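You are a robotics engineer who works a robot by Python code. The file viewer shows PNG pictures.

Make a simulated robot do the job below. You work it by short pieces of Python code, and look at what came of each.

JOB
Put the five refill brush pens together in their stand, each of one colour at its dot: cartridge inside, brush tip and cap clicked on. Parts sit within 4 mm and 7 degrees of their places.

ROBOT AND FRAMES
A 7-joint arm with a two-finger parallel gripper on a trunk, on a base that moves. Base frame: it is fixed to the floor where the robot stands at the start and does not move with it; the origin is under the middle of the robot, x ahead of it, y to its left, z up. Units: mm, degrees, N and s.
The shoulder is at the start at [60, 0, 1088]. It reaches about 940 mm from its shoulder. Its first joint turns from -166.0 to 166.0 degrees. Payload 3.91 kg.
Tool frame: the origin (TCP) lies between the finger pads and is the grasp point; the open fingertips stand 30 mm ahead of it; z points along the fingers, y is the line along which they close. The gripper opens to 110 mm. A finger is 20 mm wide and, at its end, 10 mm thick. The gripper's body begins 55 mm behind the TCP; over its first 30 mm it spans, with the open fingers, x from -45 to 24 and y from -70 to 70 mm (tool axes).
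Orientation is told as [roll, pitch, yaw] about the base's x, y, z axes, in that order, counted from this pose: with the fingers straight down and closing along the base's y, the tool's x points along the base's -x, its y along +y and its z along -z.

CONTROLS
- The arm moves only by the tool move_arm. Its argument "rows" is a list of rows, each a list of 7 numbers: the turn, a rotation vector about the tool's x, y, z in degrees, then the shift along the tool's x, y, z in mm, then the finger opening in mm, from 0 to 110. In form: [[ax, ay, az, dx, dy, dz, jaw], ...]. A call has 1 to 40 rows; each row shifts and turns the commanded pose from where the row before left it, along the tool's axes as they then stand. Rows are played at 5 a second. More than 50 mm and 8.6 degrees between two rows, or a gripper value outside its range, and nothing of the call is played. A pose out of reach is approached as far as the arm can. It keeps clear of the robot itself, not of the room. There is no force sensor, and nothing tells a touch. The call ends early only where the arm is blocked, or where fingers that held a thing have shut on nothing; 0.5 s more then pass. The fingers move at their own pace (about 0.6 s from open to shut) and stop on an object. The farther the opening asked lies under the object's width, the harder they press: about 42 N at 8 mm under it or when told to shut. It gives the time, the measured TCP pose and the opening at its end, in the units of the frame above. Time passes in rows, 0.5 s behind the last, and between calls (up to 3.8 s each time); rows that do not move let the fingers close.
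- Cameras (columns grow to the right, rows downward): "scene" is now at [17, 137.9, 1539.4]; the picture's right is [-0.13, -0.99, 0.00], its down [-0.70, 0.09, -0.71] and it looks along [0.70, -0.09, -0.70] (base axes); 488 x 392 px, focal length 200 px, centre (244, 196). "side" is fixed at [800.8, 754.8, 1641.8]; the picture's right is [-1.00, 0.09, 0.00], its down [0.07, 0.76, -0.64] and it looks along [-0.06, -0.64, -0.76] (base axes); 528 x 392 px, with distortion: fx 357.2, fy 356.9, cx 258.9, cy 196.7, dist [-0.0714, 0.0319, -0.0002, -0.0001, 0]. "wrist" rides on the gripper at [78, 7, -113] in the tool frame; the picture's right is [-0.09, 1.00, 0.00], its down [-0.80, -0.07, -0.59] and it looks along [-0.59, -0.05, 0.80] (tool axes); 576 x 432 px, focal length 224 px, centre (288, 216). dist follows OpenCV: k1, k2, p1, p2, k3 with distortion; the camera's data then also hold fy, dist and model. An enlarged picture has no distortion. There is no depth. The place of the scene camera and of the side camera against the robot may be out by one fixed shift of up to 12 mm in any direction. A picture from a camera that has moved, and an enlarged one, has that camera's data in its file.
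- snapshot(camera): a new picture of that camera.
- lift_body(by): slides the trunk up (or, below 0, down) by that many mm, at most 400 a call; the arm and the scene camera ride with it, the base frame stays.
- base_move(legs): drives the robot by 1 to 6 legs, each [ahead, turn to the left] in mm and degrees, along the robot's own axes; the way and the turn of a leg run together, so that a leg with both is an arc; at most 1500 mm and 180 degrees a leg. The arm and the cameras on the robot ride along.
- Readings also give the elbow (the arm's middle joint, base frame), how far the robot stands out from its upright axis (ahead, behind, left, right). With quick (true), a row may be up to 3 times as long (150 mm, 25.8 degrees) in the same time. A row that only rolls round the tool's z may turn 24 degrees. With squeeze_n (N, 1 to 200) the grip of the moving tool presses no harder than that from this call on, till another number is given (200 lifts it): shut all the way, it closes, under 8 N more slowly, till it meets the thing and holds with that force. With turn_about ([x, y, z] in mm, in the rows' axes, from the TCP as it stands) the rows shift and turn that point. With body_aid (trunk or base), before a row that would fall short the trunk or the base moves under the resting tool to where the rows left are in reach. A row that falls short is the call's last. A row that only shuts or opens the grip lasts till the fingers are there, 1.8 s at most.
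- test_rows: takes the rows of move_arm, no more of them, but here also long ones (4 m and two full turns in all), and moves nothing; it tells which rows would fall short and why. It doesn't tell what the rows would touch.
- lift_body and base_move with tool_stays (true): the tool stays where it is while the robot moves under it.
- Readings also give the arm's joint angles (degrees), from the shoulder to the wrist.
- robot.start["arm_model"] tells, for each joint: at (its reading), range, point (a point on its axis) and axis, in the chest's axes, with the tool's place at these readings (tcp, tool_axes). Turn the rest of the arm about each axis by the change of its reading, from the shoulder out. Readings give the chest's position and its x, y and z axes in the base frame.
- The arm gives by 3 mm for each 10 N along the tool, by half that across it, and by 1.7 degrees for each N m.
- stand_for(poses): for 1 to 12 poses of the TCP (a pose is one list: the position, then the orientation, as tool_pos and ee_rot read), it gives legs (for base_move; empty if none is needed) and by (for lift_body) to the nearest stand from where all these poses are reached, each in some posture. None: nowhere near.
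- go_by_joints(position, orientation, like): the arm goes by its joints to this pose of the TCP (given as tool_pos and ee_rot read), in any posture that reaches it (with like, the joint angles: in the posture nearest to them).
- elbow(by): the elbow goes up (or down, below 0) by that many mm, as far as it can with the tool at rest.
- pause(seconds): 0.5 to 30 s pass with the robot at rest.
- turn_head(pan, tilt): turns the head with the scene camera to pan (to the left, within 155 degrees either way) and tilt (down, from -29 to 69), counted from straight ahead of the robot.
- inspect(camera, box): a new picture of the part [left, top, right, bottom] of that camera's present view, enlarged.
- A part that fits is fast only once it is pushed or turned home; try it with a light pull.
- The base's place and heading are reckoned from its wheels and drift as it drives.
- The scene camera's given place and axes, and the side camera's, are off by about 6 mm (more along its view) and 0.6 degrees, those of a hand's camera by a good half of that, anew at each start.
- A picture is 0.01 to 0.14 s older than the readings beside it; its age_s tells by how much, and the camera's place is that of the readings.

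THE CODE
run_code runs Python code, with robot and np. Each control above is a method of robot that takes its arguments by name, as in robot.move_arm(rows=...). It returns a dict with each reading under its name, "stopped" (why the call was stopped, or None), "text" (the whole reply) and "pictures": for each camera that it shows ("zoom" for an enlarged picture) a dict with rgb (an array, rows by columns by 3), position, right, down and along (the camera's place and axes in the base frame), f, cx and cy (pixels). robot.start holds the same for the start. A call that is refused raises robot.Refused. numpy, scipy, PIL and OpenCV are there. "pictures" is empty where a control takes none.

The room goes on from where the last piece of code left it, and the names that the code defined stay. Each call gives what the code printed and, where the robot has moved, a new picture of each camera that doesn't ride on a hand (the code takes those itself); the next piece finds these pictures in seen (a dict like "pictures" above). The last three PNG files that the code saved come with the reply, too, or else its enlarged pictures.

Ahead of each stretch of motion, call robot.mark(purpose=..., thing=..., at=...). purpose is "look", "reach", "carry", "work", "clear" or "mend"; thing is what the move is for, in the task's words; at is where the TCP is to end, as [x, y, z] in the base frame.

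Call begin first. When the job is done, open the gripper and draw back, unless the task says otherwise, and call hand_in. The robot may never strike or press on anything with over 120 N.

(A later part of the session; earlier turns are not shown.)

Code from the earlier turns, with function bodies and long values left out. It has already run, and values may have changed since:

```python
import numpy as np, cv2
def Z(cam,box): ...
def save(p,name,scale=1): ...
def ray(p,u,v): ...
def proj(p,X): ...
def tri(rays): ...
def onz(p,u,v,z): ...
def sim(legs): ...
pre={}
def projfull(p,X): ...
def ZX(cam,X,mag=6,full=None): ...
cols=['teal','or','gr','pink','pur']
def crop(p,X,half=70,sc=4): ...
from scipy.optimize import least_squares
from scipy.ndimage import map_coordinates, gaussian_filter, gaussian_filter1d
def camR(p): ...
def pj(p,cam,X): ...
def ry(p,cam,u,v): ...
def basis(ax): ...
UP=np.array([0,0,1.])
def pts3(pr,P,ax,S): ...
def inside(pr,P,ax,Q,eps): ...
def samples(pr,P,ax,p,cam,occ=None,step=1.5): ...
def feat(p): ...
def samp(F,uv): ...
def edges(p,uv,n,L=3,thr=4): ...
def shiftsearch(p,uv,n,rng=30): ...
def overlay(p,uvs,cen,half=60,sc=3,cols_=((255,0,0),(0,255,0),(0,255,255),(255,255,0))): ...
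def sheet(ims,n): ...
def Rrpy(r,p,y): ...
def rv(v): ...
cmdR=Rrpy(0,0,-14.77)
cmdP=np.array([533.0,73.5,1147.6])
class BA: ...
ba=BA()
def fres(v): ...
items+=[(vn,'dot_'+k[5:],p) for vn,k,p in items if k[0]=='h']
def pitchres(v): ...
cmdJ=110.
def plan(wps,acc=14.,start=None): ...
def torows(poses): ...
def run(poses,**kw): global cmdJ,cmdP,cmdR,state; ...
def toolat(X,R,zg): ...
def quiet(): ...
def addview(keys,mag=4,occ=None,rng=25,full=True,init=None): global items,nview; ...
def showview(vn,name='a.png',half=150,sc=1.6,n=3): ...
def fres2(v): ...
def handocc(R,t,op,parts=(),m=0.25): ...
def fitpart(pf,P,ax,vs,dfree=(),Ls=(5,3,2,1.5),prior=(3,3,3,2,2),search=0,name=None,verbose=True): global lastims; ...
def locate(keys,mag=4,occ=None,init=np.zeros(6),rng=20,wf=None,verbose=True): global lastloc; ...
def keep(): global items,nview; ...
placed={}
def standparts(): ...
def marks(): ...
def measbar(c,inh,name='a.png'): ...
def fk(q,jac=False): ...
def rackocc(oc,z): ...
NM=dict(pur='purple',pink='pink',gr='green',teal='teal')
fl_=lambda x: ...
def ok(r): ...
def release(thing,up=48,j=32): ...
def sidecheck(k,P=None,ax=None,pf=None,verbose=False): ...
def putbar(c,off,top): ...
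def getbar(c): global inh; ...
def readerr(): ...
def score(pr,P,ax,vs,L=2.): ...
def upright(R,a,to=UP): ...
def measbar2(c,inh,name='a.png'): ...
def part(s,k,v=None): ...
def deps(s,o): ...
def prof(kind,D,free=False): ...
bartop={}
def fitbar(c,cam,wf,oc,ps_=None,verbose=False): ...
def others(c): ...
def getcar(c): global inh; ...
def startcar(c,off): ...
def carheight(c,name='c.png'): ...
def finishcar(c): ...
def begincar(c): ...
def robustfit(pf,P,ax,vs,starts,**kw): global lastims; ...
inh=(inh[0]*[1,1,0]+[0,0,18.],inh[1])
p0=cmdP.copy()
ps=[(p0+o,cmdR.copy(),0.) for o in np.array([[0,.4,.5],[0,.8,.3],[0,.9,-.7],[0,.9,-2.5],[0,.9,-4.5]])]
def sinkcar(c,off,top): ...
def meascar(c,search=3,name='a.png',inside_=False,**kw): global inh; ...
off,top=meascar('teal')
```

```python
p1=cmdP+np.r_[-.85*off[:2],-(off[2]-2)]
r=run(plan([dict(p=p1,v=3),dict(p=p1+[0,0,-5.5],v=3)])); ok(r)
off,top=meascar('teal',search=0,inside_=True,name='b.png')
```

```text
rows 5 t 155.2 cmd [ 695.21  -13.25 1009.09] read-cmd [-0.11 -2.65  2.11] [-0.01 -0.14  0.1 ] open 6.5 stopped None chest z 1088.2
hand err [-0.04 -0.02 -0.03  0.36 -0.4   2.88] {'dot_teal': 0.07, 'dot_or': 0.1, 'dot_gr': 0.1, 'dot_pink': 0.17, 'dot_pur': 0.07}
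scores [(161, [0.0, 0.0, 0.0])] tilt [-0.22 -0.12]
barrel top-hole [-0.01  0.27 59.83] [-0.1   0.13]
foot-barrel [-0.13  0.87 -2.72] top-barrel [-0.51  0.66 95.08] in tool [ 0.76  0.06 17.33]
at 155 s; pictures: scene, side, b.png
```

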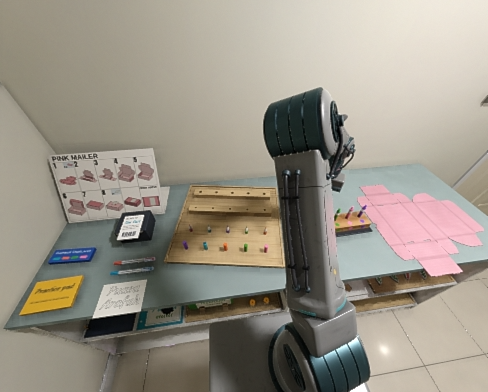

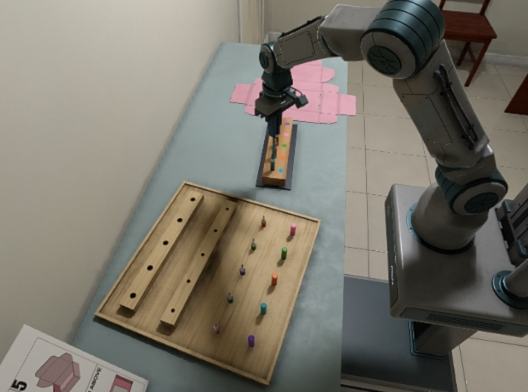

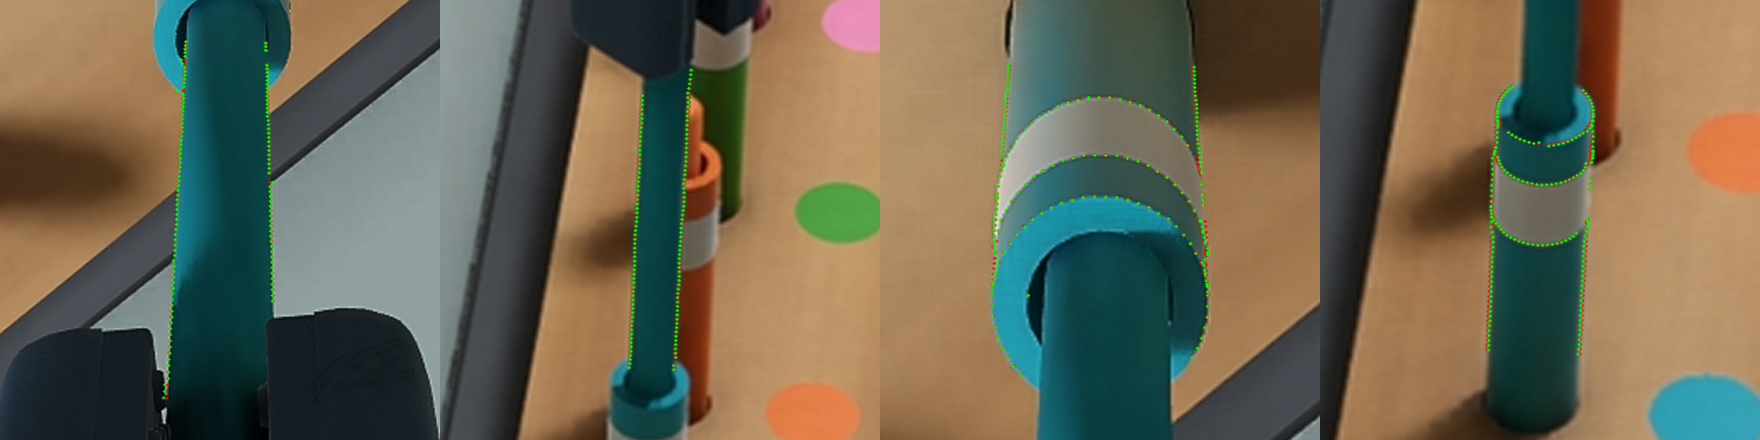

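```python
finishcar('teal')
ontray=[k for k in pre if k[:3] in('tip','cap')]
YT={'tip_pink':-5,'tip_teal':-10,'tip_pur':-15,'tip_gr':-20,'tip_or':-25,'cap_pur':-5,'cap_teal':-10,'cap_or':-15,'cap_gr':-20,'cap_pink':-25}
def nm(k): return NM[k[4:]]+(' brush tip' if k[0]=='t' else ' cap')
def approach(k,hg,stop):
    Pb,_=ba.part(k); Q,_=sidecheck(k); assert np.linalg.norm(Q-Pb)<2
    Rg=Rrpy(0,0,YT[k]); G=Pb+[0,0,hg+30]
    robot.mark(purpose='reach',thing=nm(k),at=fl_(G))
    u=(G-cmdP)*[1,1,0]; u/=np.linalg.norm(u); A=cmdP+u*30; A[2]=max(A[2]+6,ba.v['zhole'][0]+max(placed.values())+55)
    B=G.copy(); B[2]=max(A[2]-20,960)
    r=run(plan([dict(p=A,b=30,j=34),dict(p=B,R=Rg,b=40),dict(p=G+[0,0,stop+8],v=25),dict(p=G+[0,0,stop],v=6)])); ok(r)
    e=readerr(); near=sorted(ontray,key=lambda q:np.linalg.norm(ba.part(q)[0]-Pb))[:6]
    Rt,tt,cam,wf=locate(near,mag=4,rng=25,init=e,occ=handocc(cmdR,cmdP+e[3:],33))
    p=ZX('wrist',Pb+[0,0,20],5,wf)
    Q,a_,_=fitpart(lambda d:prof(k[:3],d),Pb,UP,[(p,cam,handocc(Rt,tt,33))],prior=(1,1,.05,.1,.1),name='a.png'); print('part moved',Q-Pb,'in tool',Rt.T@(Q-tt))
    return G-lastloc[2][3:],p
G,p=approach('tip_pur',4.5,10); save(p,'b.png',1.5)
```

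```text
rows 9 t 157.3 cmd [695.61 -13.97 931.36] read-cmd [ 2.59 -2.03  1.04] [ 0.07 -0.07  0.1 ] open 6.5 stopped None chest z 1087.8
rows 5 t 158.9 cmd [695.61 -13.97 969.36] read-cmd [ 1.99 -1.33  3.34] [-0.01 -0.14  0.1 ] open 28.6 stopped None chest z 1087.8
cartridge top-hole [ 0.51  0.49 73.48] 43
side check tip_pur [-0.25 -0.27 -0.  ] [-0.04 -0.05]
rows 16 t 162.6 cmd [805.77 318.34 852.01] read-cmd [ 0.33 -0.64  2.19] [-0.03 -0.1  -0.1 ] open 34.2 stopped None chest z 1088.0
hand err [-0.08 -0.14 -0.2   0.55  0.79  2.42] {'tip_pur': 0.37, 'tip_teal': 0.3, 'tip_gr': 0.25, 'cap_or': 0.86, 'cap_teal': 0.48, 'cap_gr': 0.58}
fit [805.72 318.34 807.52   0.07   0.01] sd [0.04 0.02 0.05 0.07 0.05] med 0.47 n [173]
part moved [-0.05  0.01  0.01] in tool [ 0.5  -0.88 46.91]
at 163 s; pictures: scene, side, c.png, a.png, b.png
```

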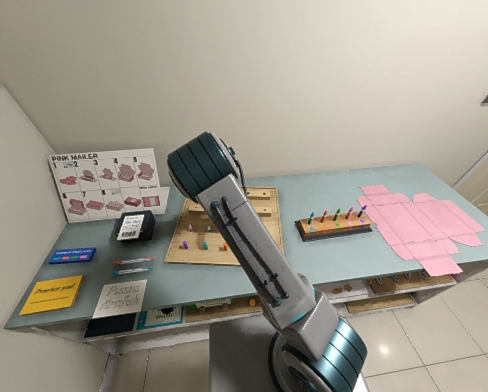

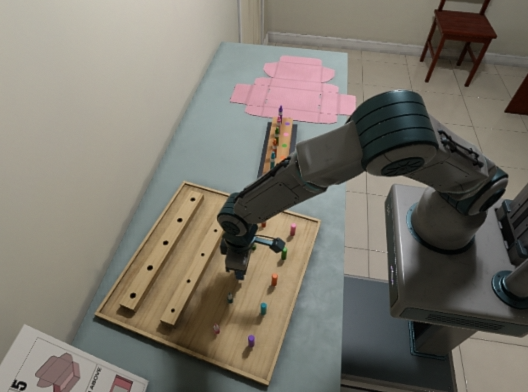

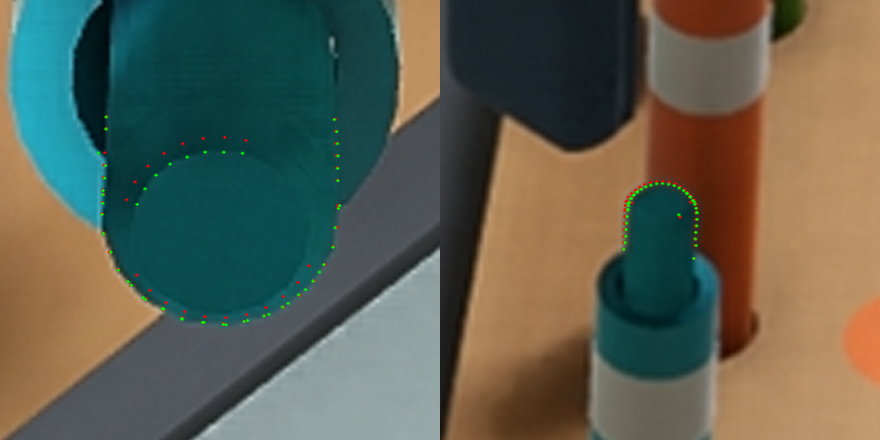

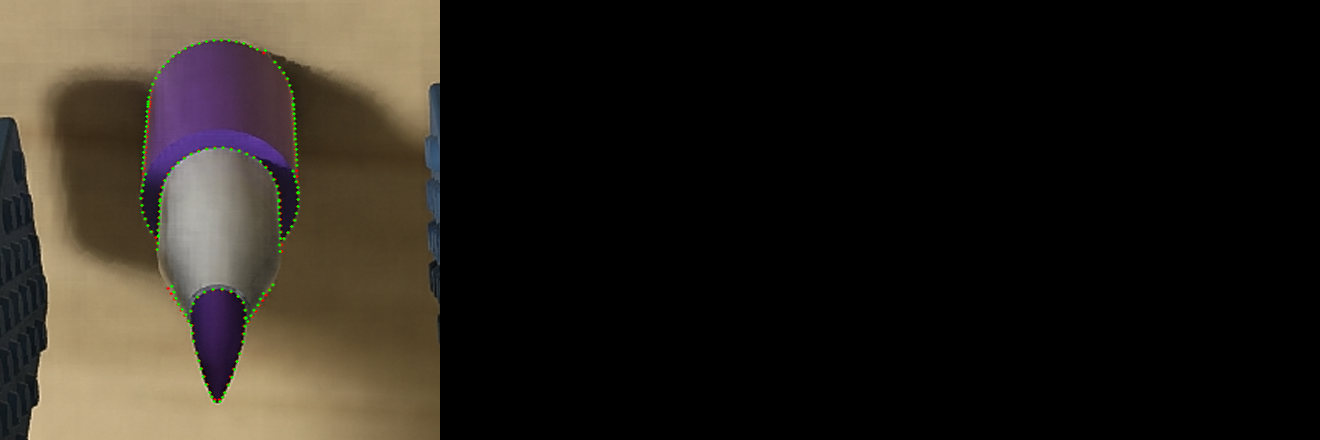

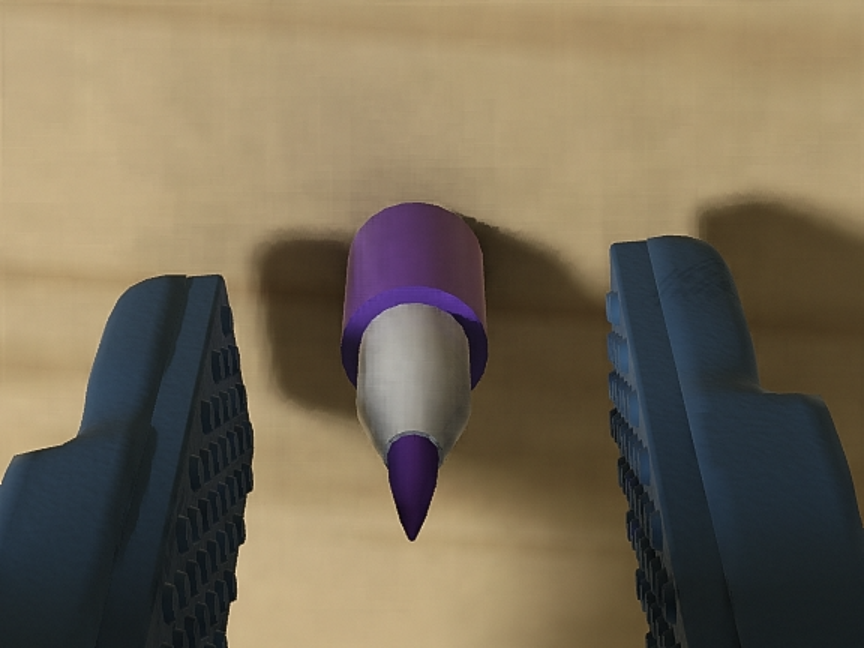

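```python
vn=keep(); ba.measure(items,1.5); ba.solve(3)
print({k:ba.v[k] for k in ba.v if k[:2] in('Dt','Dk','zt','zh','he')},ba.v['c_'+vn])
G=ba.part('tip_pur')[0]+[0,0,34.5]-ba.v['c_'+vn][3:]
def grip(k,G,sq=35):
    global inh
    Pb,_=ba.part(k)
    r=run(plan([dict(p=G,v=5)])+[(G,cmdR.copy(),cmdJ),(G,cmdR.copy(),0.)],squeeze_n=sq); ok(r); assert 10.5<r['opening']<15
    ontray.remove(k); e=readerr(); near=sorted(ontray,key=lambda q:np.linalg.norm(ba.part(q)[0]-Pb))[:5]
    near=[q for q in near if np.linalg.norm(ba.part(q)[0]-Pb)<130]
    wf=robot.snapshot(camera='wrist')['pictures']['wrist']; p=ZX('wrist',Pb+[0,0,20],6,wf)
    # pose in the hand's own frame
    Rh,th=ba.he(); cam=(cmdR@Rh,cmdP+cmdR@th); zg=lastloc[2][5]
    Pn=np.r_[cmdP[:2],Pb[2]-zg]
    Q,a_,_=robustfit(lambda d:prof(k[:3],d),Pn,UP,[(p,cam,handocc(cmdR,cmdP,13.2))],[cmdR[:,0]*x for x in (-1.6,-.8,0,.8,1.6)],prior=(2,2,.7,1,1))
    save(sheet(lastims,1),'c.png')
    inh=(cmdR.T@(Q-cmdP),cmdR.T@a_); print('in hand',inh)
grip('tip_pur',G)
```

```text
{'he': array([ 0.52,  0.3 , -0.07,  2.34,  0.45,  1.58]), 'ztray': array([807.33]), 'zhole': array([839.55]), 'DtR': array([6.97]), 'DtH': array([18.13]), 'DtwR': array([5.28]), 'DtwH': array([27.67]), 'DtnR': array([2.62]), 'DtnH': array([36.11]), 'DtL': array([47.69]), 'DkR': array([7.25]), 'DkL': array([43.08]), 'Dkr': array([5.45])} [-0.06 -0.12 -0.17  0.48  0.68  2.14]
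rows 5 t 164.3 cmd [805.16 317.57 839.69] read-cmd [ 0.14 -1.47  3.31] [-0.03 -0.1  -0.1 ] open 13.0 stopped None chest z 1088.0
scores [(59, [0.0, 0.0, 0.0]), (59, [-0.0, 0.0, 0.0]), (59, [-0.0, 0.0, 0.0]), (59, [-0.0, 0.0, 0.0]), (59, [-0.0, 0.0, 0.1])] tilt [ 0.31 -0.46]
in hand (array([ 0.51,  0.1 , 34.83]), array([-0.01, -0.01, -1.  ]))
at 164 s; pictures: scene, side, c.png
```

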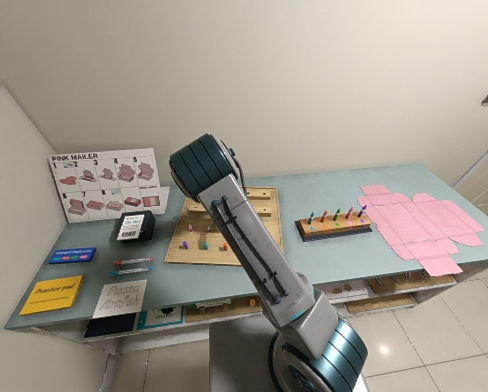

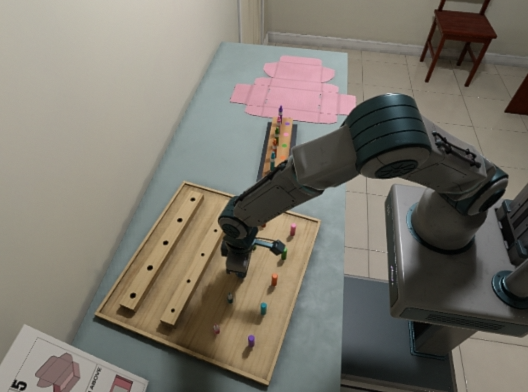

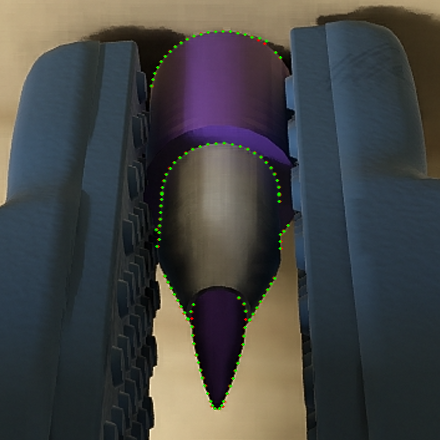

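```python
def scenecam():
    """scene camera, re-aimed on the stand's dots (the trunk shifts a little)"""
    full=robot.snapshot(camera='scene')['pictures']['scene']; R,t=ba.cam('sc1'); d=ba.dims(); x=np.zeros(3)
    ps_={c:ZX('scene',ba.part('hole_'+c)[0]+[0,0,50],6,full) for c in cols}
    for L in (5,3,1.5):
        ob=[]
        for c,p in ps_.items():
            P,ax=ba.part('dot_'+c); S_,uv,n=samples(prof('dot',d),P,ax,p,(R,t+x)); e,k,_=edges(p,uv,n,L); ob.append((p,pts3(prof('dot',d),P,ax,S_[k]),e[k],n[k]))
        f=lambda x:np.r_[np.concatenate([((pj(p,(R,t+x),X)-e)*n).sum(1)+ba.v['bias_scene'] for p,X,e,n in ob])/.5,x/1.]
        x=least_squares(f,x,loss='cauchy').x
    print('scene shift',x,'med',np.median(np.abs(f(x))))
    return (R,t+x),ps_
pfc=lambda d:[(d['cR'],-10,0),(d['cR'],-1,2),(d['cR']-.9,0,2)]
cartop={}
def cartops(cs):
    sc,ps_=scenecam(); ims=[]
    for c in cs:
        H_,_=ba.part('hole_'+c); oc=handocc(cmdR,cmdP,13,others(c))
        vs=[(ps_[c],sc,oc),(ZX('side',H_+[0,0,60],6),ba.cam('side'),oc)]
        Q,a_,_=fitpart(pfc,H_+[0,0,73.8],UP,vs,prior=(1.5,1.5,.5,.2,.2),verbose=False,Ls=(3,2,1.5)); ims+=lastims
        oc=handocc(cmdR,cmdP,13,others(c)+[([(4,-15,0),(4,0,0)],Q,UP)])
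        B,b_,_=fitpart(lambda d:prof('bar',d),H_+[0,0,60],UP,[(p,cm,oc) for p,cm,_ in vs],prior=(1,1,.3,.4,.4),verbose=False,Ls=(3,2,1.5))
        cartop[c]=Q; bartop[c]=(B,b_); print(c,'cartridge',Q-H_,'barrel',B-H_,np.degrees(b_[:2]))
    return ims
save(sheet([cv2.resize(i,(280,280)) for i in cartops(cols)],4),'c.png')
def meastip(c,name='a.png',first=True):
    global inh
    d=ba.dims(); e=readerr(); Pn=cmdP+e[3:]+cmdR@inh[0]; an=cmdR@inh[1]; pf=lambda d:prof('tip',d)
    Rt,tt,cam,wf=locate(marks(),mag=5,rng=30,init=e,occ=handocc(cmdR,cmdP+e[3:],13,standparts()))
    Pn=tt+Rt@inh[0]; an=Rt@inh[1]; H_,_=ba.part('hole_'+c); oc=handocc(Rt,tt,13.2,others(c))
    ps_=ZX('side',H_+[0,0,75],6); pw=ZX('wrist',Pn+[0,0,5],6,wf)
    Ph,axh,_=robustfit(pf,Pn,an,[(pw,cam,oc),(ps_,ba.cam('side'),oc)],[UP*z for z in ((0,) if first else (0,1,2,3,4.5))],prior=(1,1,.7,1,1),Ls=(4,2.5,1.5)); im=list(lastims)
    Q,a_=fitbar(c,cam,wf,handocc(Rt,tt,13.2,others(c)+[(pf(d),Ph,axh),([(4,-15,0),(4,0,0)],cartop[c],UP)]),ps_)
    save(sheet(im+lastims,4),name)
    inh=(Rt.T@(Ph-tt),Rt.T@axh)
    print('tip-cartridge',Ph-cartop[c],'tip-barrel',Ph-Q,'in tool',inh[0])
    return Ph-cartop[c],Ph-Q
def carrytip(c):
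    Rs=Rrpy(0,0,-55); T=cartop[c]+[0,0,6]-Rs@inh[0]-[.3,-.6,0]; G=cmdP.copy()
    robot.mark(purpose='carry',thing=nm('tip_'+c),at=fl_(T-[0,0,20]))
    B=G.copy(); B[2]=T[2]+25
    r=run(plan([dict(p=G+[0,0,12],v=12),dict(p=B,b=45),dict(p=T+[0,0,32],R=Rs,b=18),dict(p=T+[0,0,6],v=20),dict(p=T,v=4)])); ok(r)
carrytip('pur')
off,offb=meastip('pur')
```

```text
scene shift [0.08 0.13 0.04] med 0.2666498671522499
teal cartridge [ 0.24  0.92 74.15] barrel [ 0.14 -0.03 60.17] [-0.17  0.35]
or cartridge [ 0.96 -0.05 74.14] barrel [ 0.06 -0.13 60.17] [-0.45  0.47]
gr cartridge [-0.47  1.56 74.26] barrel [-0.15  0.67 60.27] [-0.32  0.44]
pink cartridge [ 0.57 -0.99 73.97] barrel [ 0.28 -0.52 59.79] [-0.59  0.63]
pur cartridge [-1.3  -0.25 74.14] barrel [-0.54 -0.03 60.22] [-0.13  0.36]
rows 21 t 169.0 cmd [ 644.61 -240.37  954.52] read-cmd [ 1.19 -4.33  4.98] [-0.16 -0.11 -0.1 ] open 12.9 stopped None chest z 1087.8
hand err [-0.03  0.01 -0.14  0.68 -0.83  4.63] {'dot_pink': 0.06, 'dot_pur': 0.11}
scores [(66, [0.0, 0.0, 0.0])] tilt [-0.51  0.3 ]
barrel top-hole [-0.29 -0.24 59.98] [-0.04  0.19]
tip-cartridge [ 0.05  0.33 12.06] tip-barrel [-0.97  0.33 26.23] in tool [ 1.17  0.16 33.39]
at 169 s; pictures: scene, side, c.png, a.png
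```

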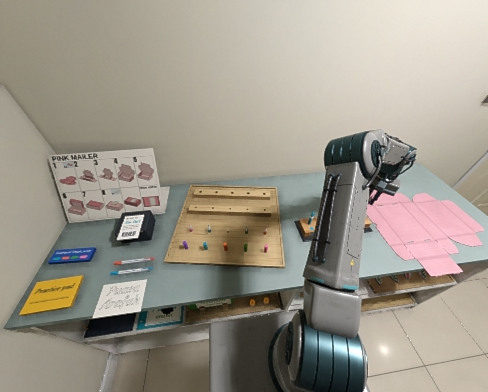

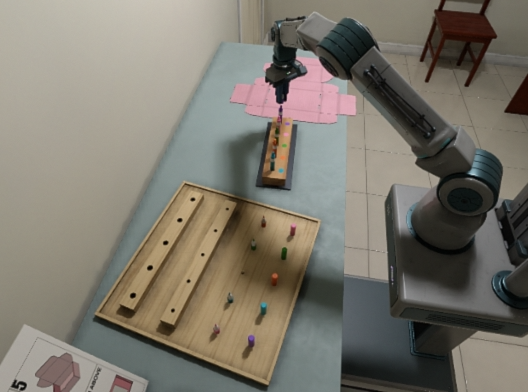

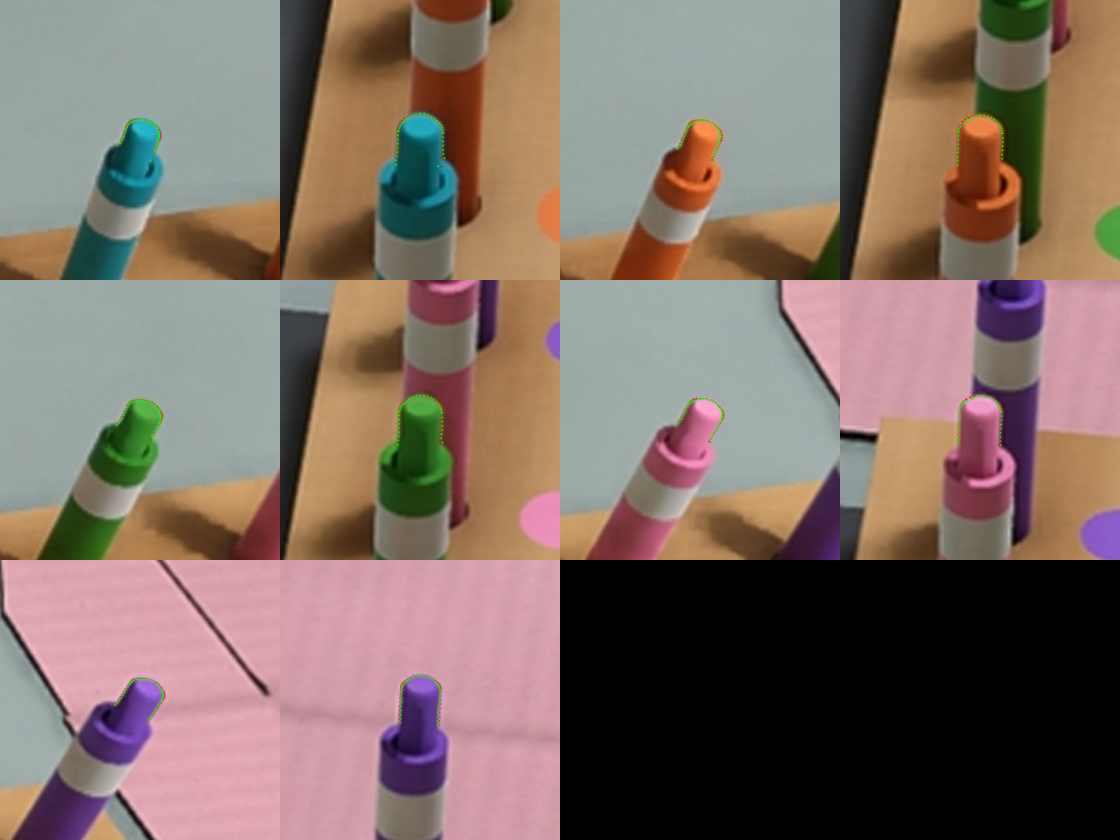

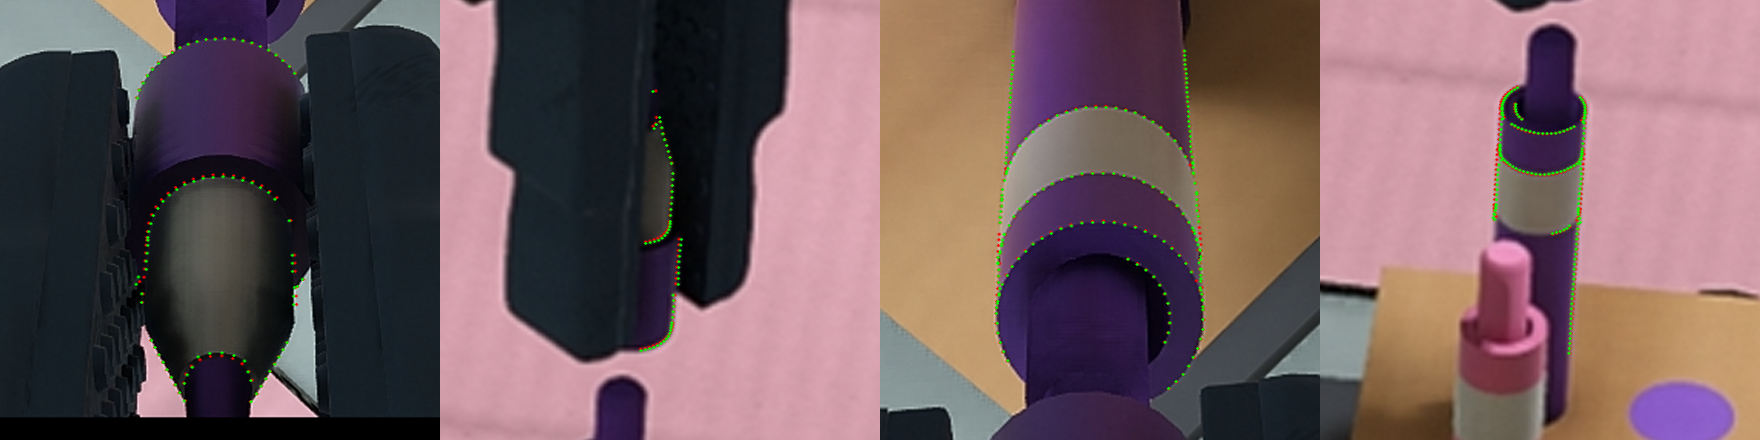

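```python
def joint(parts,pics,e0,op,Ls=(4,2.5,1.5),name=None,show=None):
    """parts: dicts n,pr,P,ax,sig(5),hand(bool),pics(list of keys),zmin ; pics: key->picture"""
    Rh,th=ba.he(); x0=np.concatenate([e0]+[np.r_[q['P'],np.degrees(q['ax'][:2]/abs(q['ax'][2]))] for q in parts]); x=x0.copy()
    sg=np.concatenate([[.15,.15,.15,1.5,1.5,1.5]]+[q['sig'] for q in parts]); sidecam=ba.cam('side')
    def tool(x): return rv(x[:3])@cmdR,cmdP+x[3:6]
    def camf(p,x):
        if p['cam']=='side': return sidecam
        if p['cam']=='scene': return p['camfit']
        R,t=tool(x); return R@Rh,t+R@th
    def pose(i,x):
        v=x[6+5*i:11+5*i]
        if parts[i].get('hand'): R,t=tool(x); return t+R@v[:3],R@np.r_[np.radians(v[3:]),-1]
        return v[:3],np.r_[np.radians(v[3:]),1]
    for L in Ls:
        ob=[]
        for i,q in enumerate(parts):
            oc=handocc(*tool(x),op,[(o.get('body',o['pr']),*pose(j,x)) for j,o in enumerate(parts) if j!=i and len(o['pr'])>1 and o['n'] not in q.get('skip',())])
            if 'zmin' in q: oc=rackocc(oc,q['zmin'])
            for k in q['pics']:
                p=pics[k]; cam=camf(p,x); P,ax=pose(i,x); S_,uv,n=samples(q['pr'],P,ax,p,cam,oc,step=1.0)
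                if len(uv)<4: continue
                scl=p['f']/((P-cam[1])@cam[0][:,2]); e,k_,_=edges(p,uv,n,L*max(1,scl/3),2.5)
                if k_.sum()>3: ob.append((i,p,S_[k_],e[k_],n[k_],.5*max(1,scl/4),k))
        def f(o,x):
            i,p,S_,e,n,s,_=o; return (((pj(p,camf(p,x),pts3(parts[i]['pr'],*pose(i,x),S_))-e)*n).sum(1)+ba.v['bias_'+p['cam']])/s
        for _ in range(5):
            H=np.diag(1/sg**2); g=(x-x0)/sg**2
            for o in ob:
                ii=np.r_[0:6,6+5*o[0]:11+5*o[0]]; r_=f(o,x); J=[]
                for j in ii: y=x.copy(); y[j]+=1e-4; J.append((f(o,y)-r_)/1e-4)
                J=np.array(J).T; w=1/(1+(r_/(L/2))**2); H[np.ix_(ii,ii)]+=J.T@(J*w[:,None]); g[ii]+=J.T@(r_*w)
            x=x-np.linalg.solve(H,g)
    print('hand err',x[:6],'|',' '.join('%s/%s:%d:%.2f'%(parts[o[0]]['n'],o[6],len(o[2]),np.median(np.abs(f(o,x)))) for o in ob if parts[o[0]]['n'][:3]!='dot'))
    if name:
        ims=[]
        for k,X,half in show:
            p=pics[k]; os_=[o for o in ob if o[6]==k]; cam=camf(p,x)
            uvs=[np.concatenate([pj(p,cam,pts3(parts[o[0]]['pr'],*pose(o[0],x),o[2])) for o in os_]),np.concatenate([o[3] for o in os_])] if os_ else []
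            ims.append(overlay(p,uvs,pj(p,cam,X),half,280/half))
        save(np.hstack(ims),name)
    global lastloc; lastloc=(cmdR.copy(),cmdP.copy(),x[:6].copy(),[])
    return tool(x),{q['n']:pose(i,x) for i,q in enumerate(parts)}
FIX=[1e-3]*5
def standset(c,wf,pics):
    d=ba.dims(); parts=[]
    for k in cols:
        P,_=ba.part('dot_'+k); u,v=projfull(wf,P)
        if 15<u<561 and 15<v<250:
            pics['d'+k]=ZX('wrist',P,5,wf); parts.append(dict(n='dot'+k,pr=prof('dot',d),P=P,ax=UP,sig=FIX,pics=['d'+k]))
        P,ax=bartop[k]; u,v=projfull(wf,P-[0,0,15]); pl=[]
        if k==c: pics['b']=ZX('wrist',P-[0,0,5],6,wf); pl=['b','s']
        elif 15<u<561 and 15<v<250 and abs(cols.index(k)-cols.index(c))<3:
            pics['b'+k]=ZX('wrist',P-[0,0,15],4,wf); pics['s'+k]=ZX('side',P,6); pl=['b'+k,'s'+k]
        pr=prof('bar',d); pr=pr[:-1] if placed[k]<80 else pr[:-2]+[(d['bR'],0,0)]
        parts.append(dict(n='bar'+k,pr=pr,body=[(6.2,-60,0),(6.2,0,0)]+([(3.2,0,0),(3.2,13,0)] if placed[k]<80 and k!=c else [(6.2,placed[k]-60,0)] if k!=c else []),P=np.r_[P[:2],ba.v['zhole']+60],ax=UP,sig=[1,1,.15,.3,.3],pics=pl))
    return parts
def meastip(c,name='a.png',sz=1.,barz=0.,barsig=.15):
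    global inh
    d=ba.dims(); e=readerr(); H_,_=ba.part('hole_'+c)
    Rt,tt,cam,wf=locate(marks(),mag=5,rng=30,init=e,occ=handocc(cmdR,cmdP+e[3:],13,standparts()),verbose=False)
    Pn=tt+Rt@inh[0]; pics=dict(s=ZX('side',H_+[0,0,75],6),t=ZX('wrist',Pn+[0,0,20],6,wf))
    parts=standset(c,wf,pics)
    for q in parts:
        if q['n']=='bar'+c: q['P'][2]+=barz; q['sig'][2]=barsig
    parts.append(dict(n='tip',pr=prof('tip',d),P=inh[0],ax=inh[1],sig=[.7,.3,sz,.7,.5],hand=True,pics=['t','s'],skip=('car',)))
    if Pn[2]-H_[2]-barz>68: parts.append(dict(n='car',pr=[(4,-13,0)]+pfc(d)[1:],P=cartop[c],ax=UP,sig=[.7,.7,.2,.2,.2],pics=['b','s'],skip=('bar'+c,)))
    (Rt,tt),ps_=joint(parts,pics,lastloc[2],13.2,name=name,show=[('t',Pn+[0,0,20],150),('b',H_+[0,0,55],110),('s',H_+[0,0,72],55)])
    Ph,axh=ps_['tip']; inh=(Rt.T@(Ph-tt),Rt.T@axh); bartop[c]=ps_['bar'+c]; Q=bartop[c][0]
    if 'car' in ps_: cartop[c]=ps_['car'][0]
    print('tip-cartridge',Ph-cartop[c],'tip-barrel',Ph-Q,'barrel-hole',Q-H_,'cart-hole',cartop[c]-H_,'in tool',inh[0],'tilt',np.degrees(axh[:2]),np.degrees(bartop[c][1][:2]))
    return Ph-cartop[c],Ph-Q
off,offb=meastip('pur')
```

```text
hand err [-0.3  -0.12 -0.17  0.41 -0.26  4.8 ] | bargr/bgr:201:0.29 bargr/sgr:193:0.33 barpink/bpink:198:0.32 barpink/spink:182:0.50 barpur/b:197:0.23 barpur/s:178:0.20 tip/t:110:0.43 tip/s:58:0.39 car/b:19:0.16 car/s:41:0.18
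tip-cartridge [-0.21  0.71 12.17] tip-barrel [-0.99  0.41 26.06] barrel-hole [-0.38 -0.03 60.04] cart-hole [-1.15 -0.33 73.93] in tool [ 1.03  0.17 33.66] tilt [-0.48  0.28] [-0.12  0.4 ]
at 169 s; pictures: a.png
```

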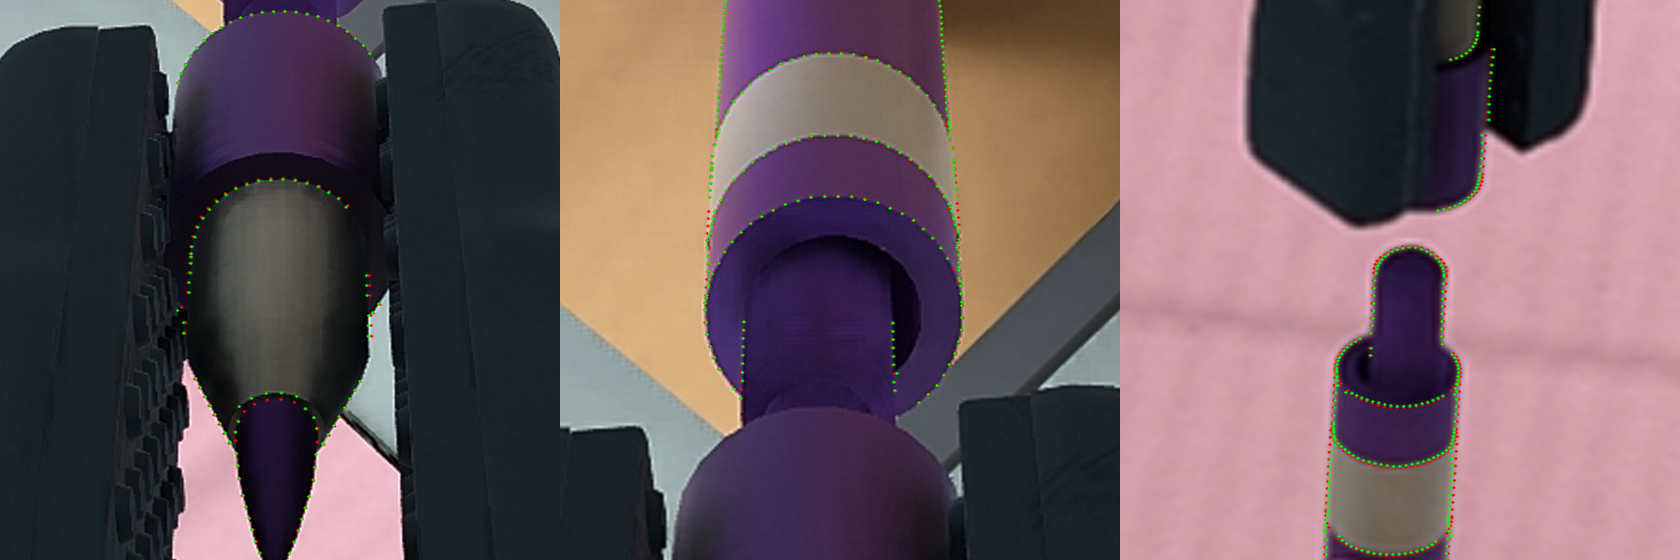

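```python
r=run(plan([dict(p=cmdP+[.2,-.65,-10.3],v=4)]))
off,offb=meastip('pur',sz=.3)
```

```text
rows 3 t 169.8 cmd [ 644.81 -241.02  944.22] read-cmd [-0.21 -1.88  3.18] [-0.14  0.02 -0.1 ] open 12.9 stopped None chest z 1087.8
hand err [-0.19 -0.1  -0.18 -0.4  -0.17  3.5 ] | bargr/bgr:202:0.26 bargr/sgr:192:0.34 barpink/bpink:197:0.34 barpink/spink:183:0.58 barpur/b:178:0.25 barpur/s:179:0.19 tip/t:116:0.55 tip/s:65:0.71 car/s:8:0.18
tip-cartridge [-1.    0.46  1.22] tip-barrel [-1.75  0.29 15.17] barrel-hole [-0.37 -0.15 59.98] cart-hole [-1.12 -0.33 73.93] in tool [ 1.32  0.2  33.02] tilt [-0.59  0.37] [-0.12  0.31]
at 170 s; pictures: scene, side, a.png
```

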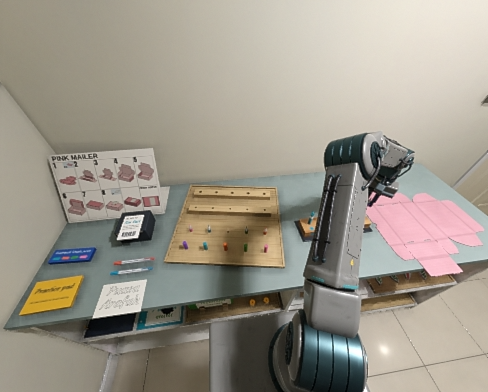

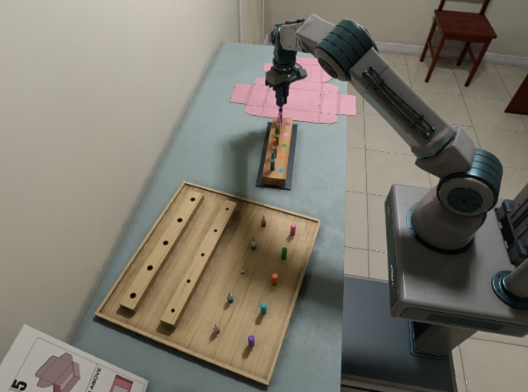

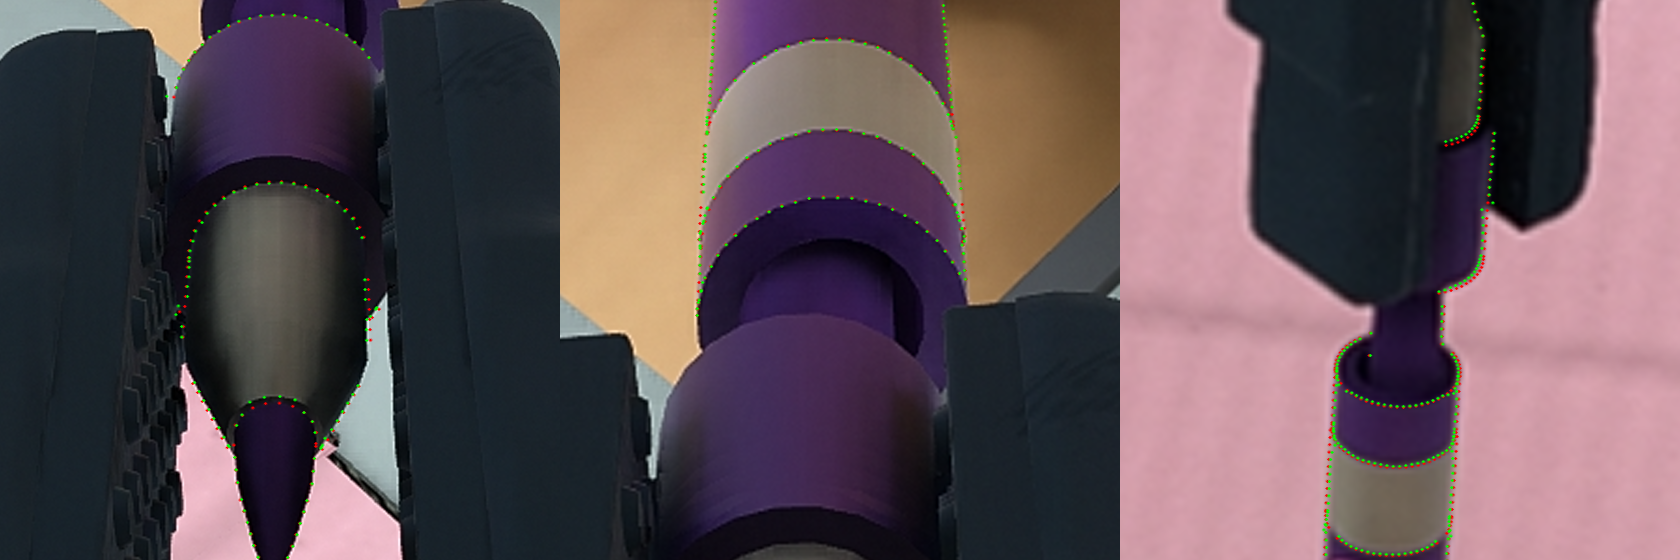

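```python
inh=(np.array([.8,.12,34.2]),np.array([0,0,-1.]))
p0=cmdP.copy()
r=run(plan([dict(p=p0+[.8,-.1,-.5],v=1),dict(p=p0+[.9,-.1,-3],v=2),dict(p=p0+[1.3,0,-6],v=3)]))
off,offb=meastip('pur',sz=.05)
```

```text
rows 4 t 170.9 cmd [ 646.11 -241.02  938.22] read-cmd [ 0.29 -2.58  3.68] [-0.14  0.02 -0.1 ] open 12.9 stopped None chest z 1087.8
hand err [-0.2  -0.13 -0.17 -0.66 -0.64  3.81] | bargr/bgr:203:0.27 bargr/sgr:190:0.31 barpink/bpink:199:0.34 barpink/spink:183:0.56 barpur/b:169:0.26 barpur/s:166:0.24 tip/t:103:0.35 tip/s:55:0.77
tip-cartridge [ 0.29 -0.47 -5.62] tip-barrel [-0.45 -0.63  8.35] barrel-hole [-0.38 -0.16 59.96] cart-hole [-1.12 -0.33 73.93] in tool [ 0.81  0.12 34.17] tilt [-0.32 -0.05] [-0.14  0.3 ]
at 171 s; pictures: scene, side, a.png
```

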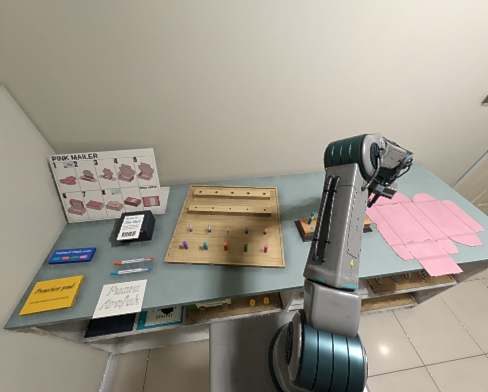

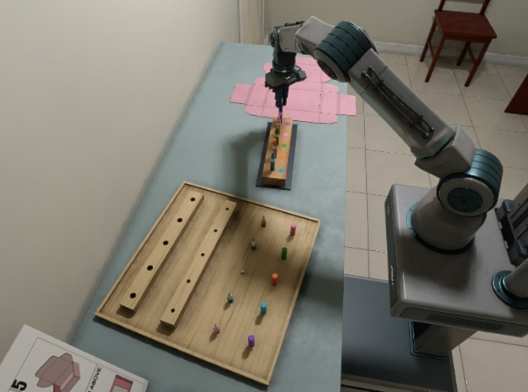

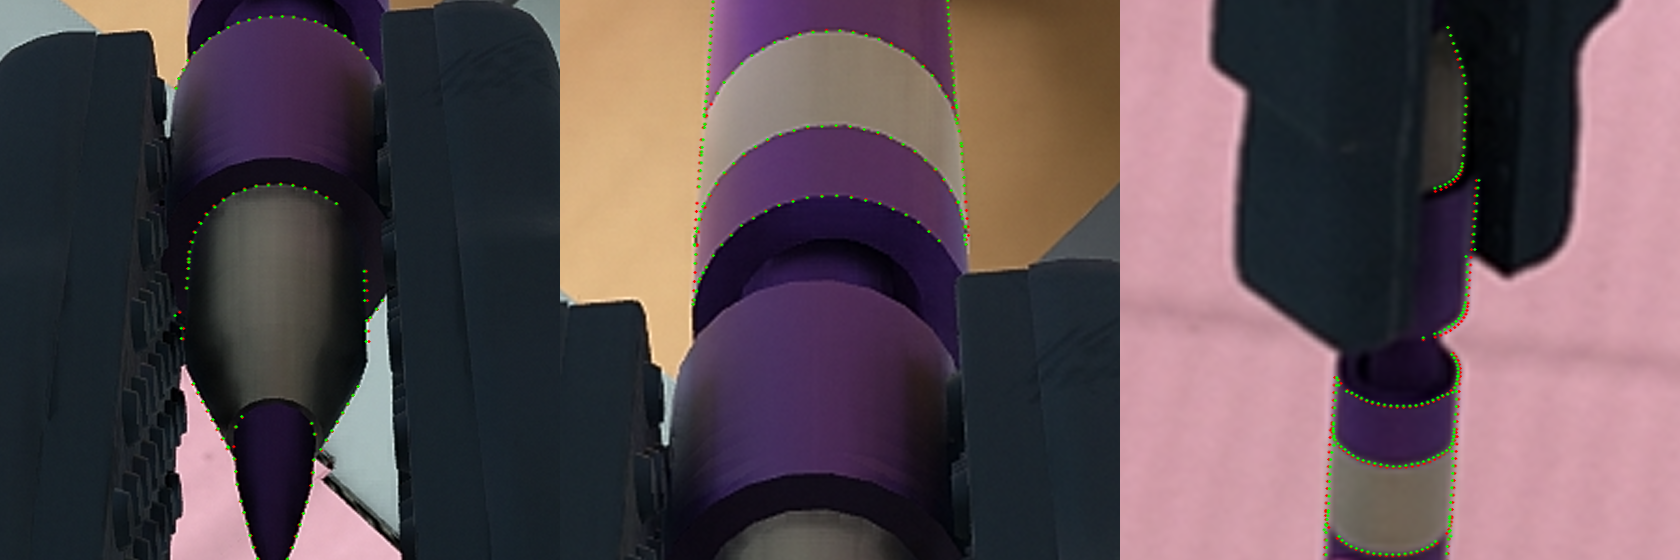

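```python
p0=cmdP.copy(); ez0=lastloc[2][5]
r=run(plan([dict(p=p0+[.6,.6,-4],v=3),dict(p=p0+[.6,.6,-9.5],v=2.5)]))
off,offb=meastip('pur',sz=.1); print('lag',lastloc[2][5]-ez0)
```

```text
rows 4 t 172.0 cmd [ 646.71 -240.42  928.72] read-cmd [-0.11 -1.98  5.78] [-0.22 -0.03 -0.1 ] open 12.9 stopped None chest z 1087.9
hand err [-0.31  0.02 -0.17  0.12  0.16  5.26] | bargr/bgr:204:0.30 bargr/sgr:190:0.32 barpink/bpink:196:0.29 barpink/spink:184:0.62 barpur/b:128:0.24 barpur/s:114:0.24 tip/t:101:0.34 tip/s:54:0.53
tip-cartridge [  1.53   0.82 -13.64] tip-barrel [0.06 0.11 0.47] barrel-hole [ 0.35  0.38 59.82] cart-hole [-1.12 -0.33 73.93] in tool [ 0.8   0.06 34.13] tilt [-0.08  0.17] [0.12 0.6 ]
lag 1.4426244808337207
at 172 s; pictures: scene, side, a.png
```

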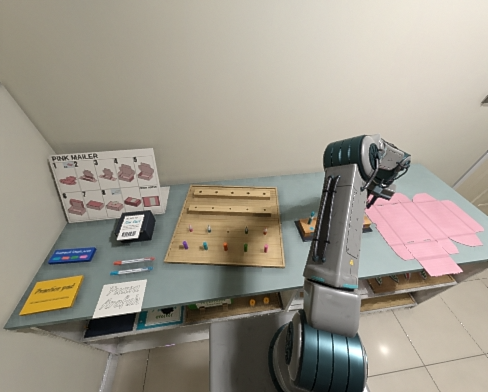

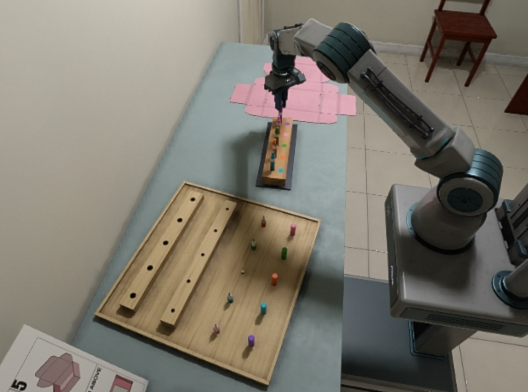

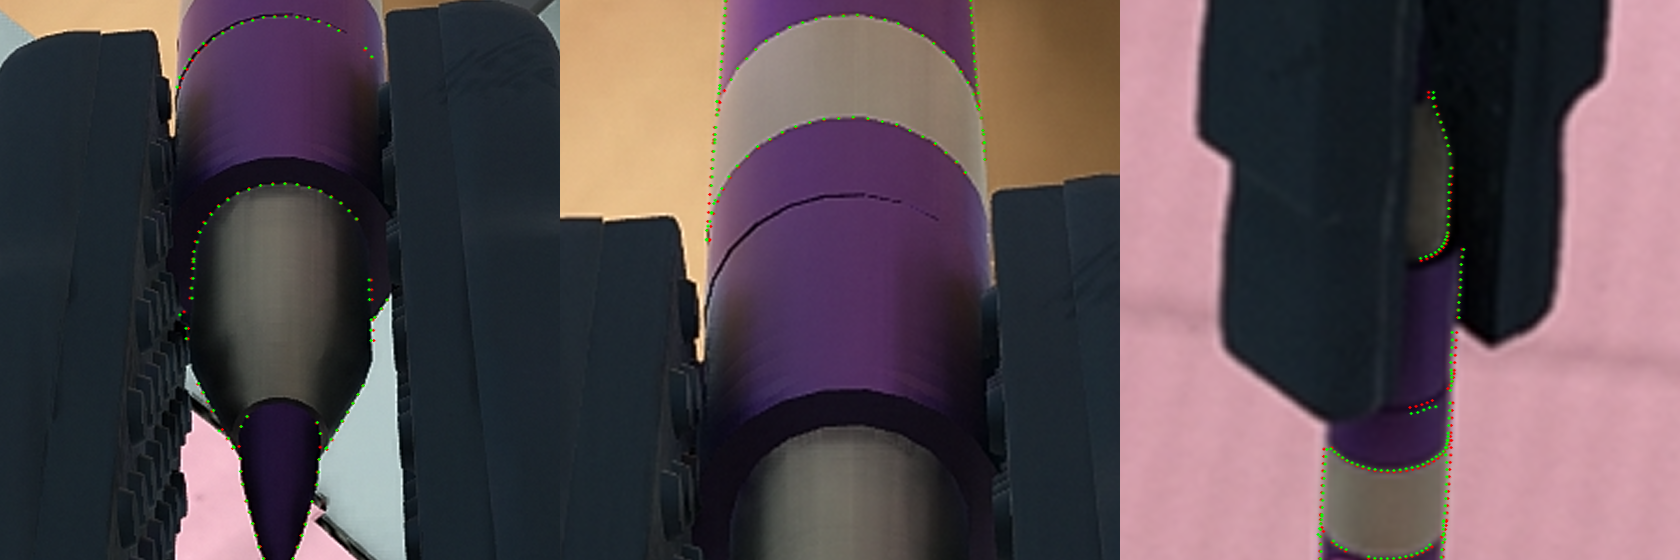

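```python
p0=cmdP.copy(); zc=p0[2]+1.4
robot.mark(purpose='work',thing='purple brush tip',at=fl_(p0))
def zrows(zs,p): return [(np.r_[p[:2],z],cmdR.copy(),0.) for z in zs]
r=run(zrows(zc-np.array([3.5,5.5,7.5,7.5]),p0))
off,offb=meastip('pur',sz=.3,name='b.png'); print('lag',lastloc[2][5]-ez0)
r=run(zrows(zc+np.array([-4.5,-1.5,1,2.5,3]),p0))
e=readerr(); print(e)
save(np.hstack([ZX('side',ba.part('hole_pur')[0]+[0,0,55],8)['rgb'][:392],ZX('wrist',ba.part('hole_pur')[0]+[0,0,55],6)['rgb'][:392]]),'c.png',1.5)
```

```text
rows 4 t 173.1 cmd [ 646.71 -240.42  922.62] read-cmd [-0.21 -3.68 10.88] [-0.3  -0.09 -0.  ] open 12.9 stopped None chest z 1087.8
hand err [-0.43 -0.18 -0.17  0.22 -0.33 10.64] | bargr/bgr:204:0.29 bargr/sgr:189:0.31 barpink/bpink:198:0.34 barpink/spink:185:0.52 barpur/b:126:0.19 barpur/s:110:0.23 tip/t:94:0.50 tip/s:51:0.50
tip-cartridge [  1.56   0.44 -13.92] tip-barrel [-0.11  0.03  0.28] barrel-hole [ 0.55  0.08 59.74] cart-hole [-1.12 -0.33 73.93] in tool [ 1.05  0.   33.69] tilt [-0.04  0.45] [0.09 0.41]
lag 6.832021588640869
rows 5 t 174.4 cmd [ 646.71 -240.42  933.12] read-cmd [ 0.59 -2.88  2.98] [ 0.   0.  -0.2] open 12.9 stopped None chest z 1088.3
[ 0.    0.   -0.2   0.39 -0.98  2.78]
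at 174 s; pictures: scene, side, b.png, c.png
```

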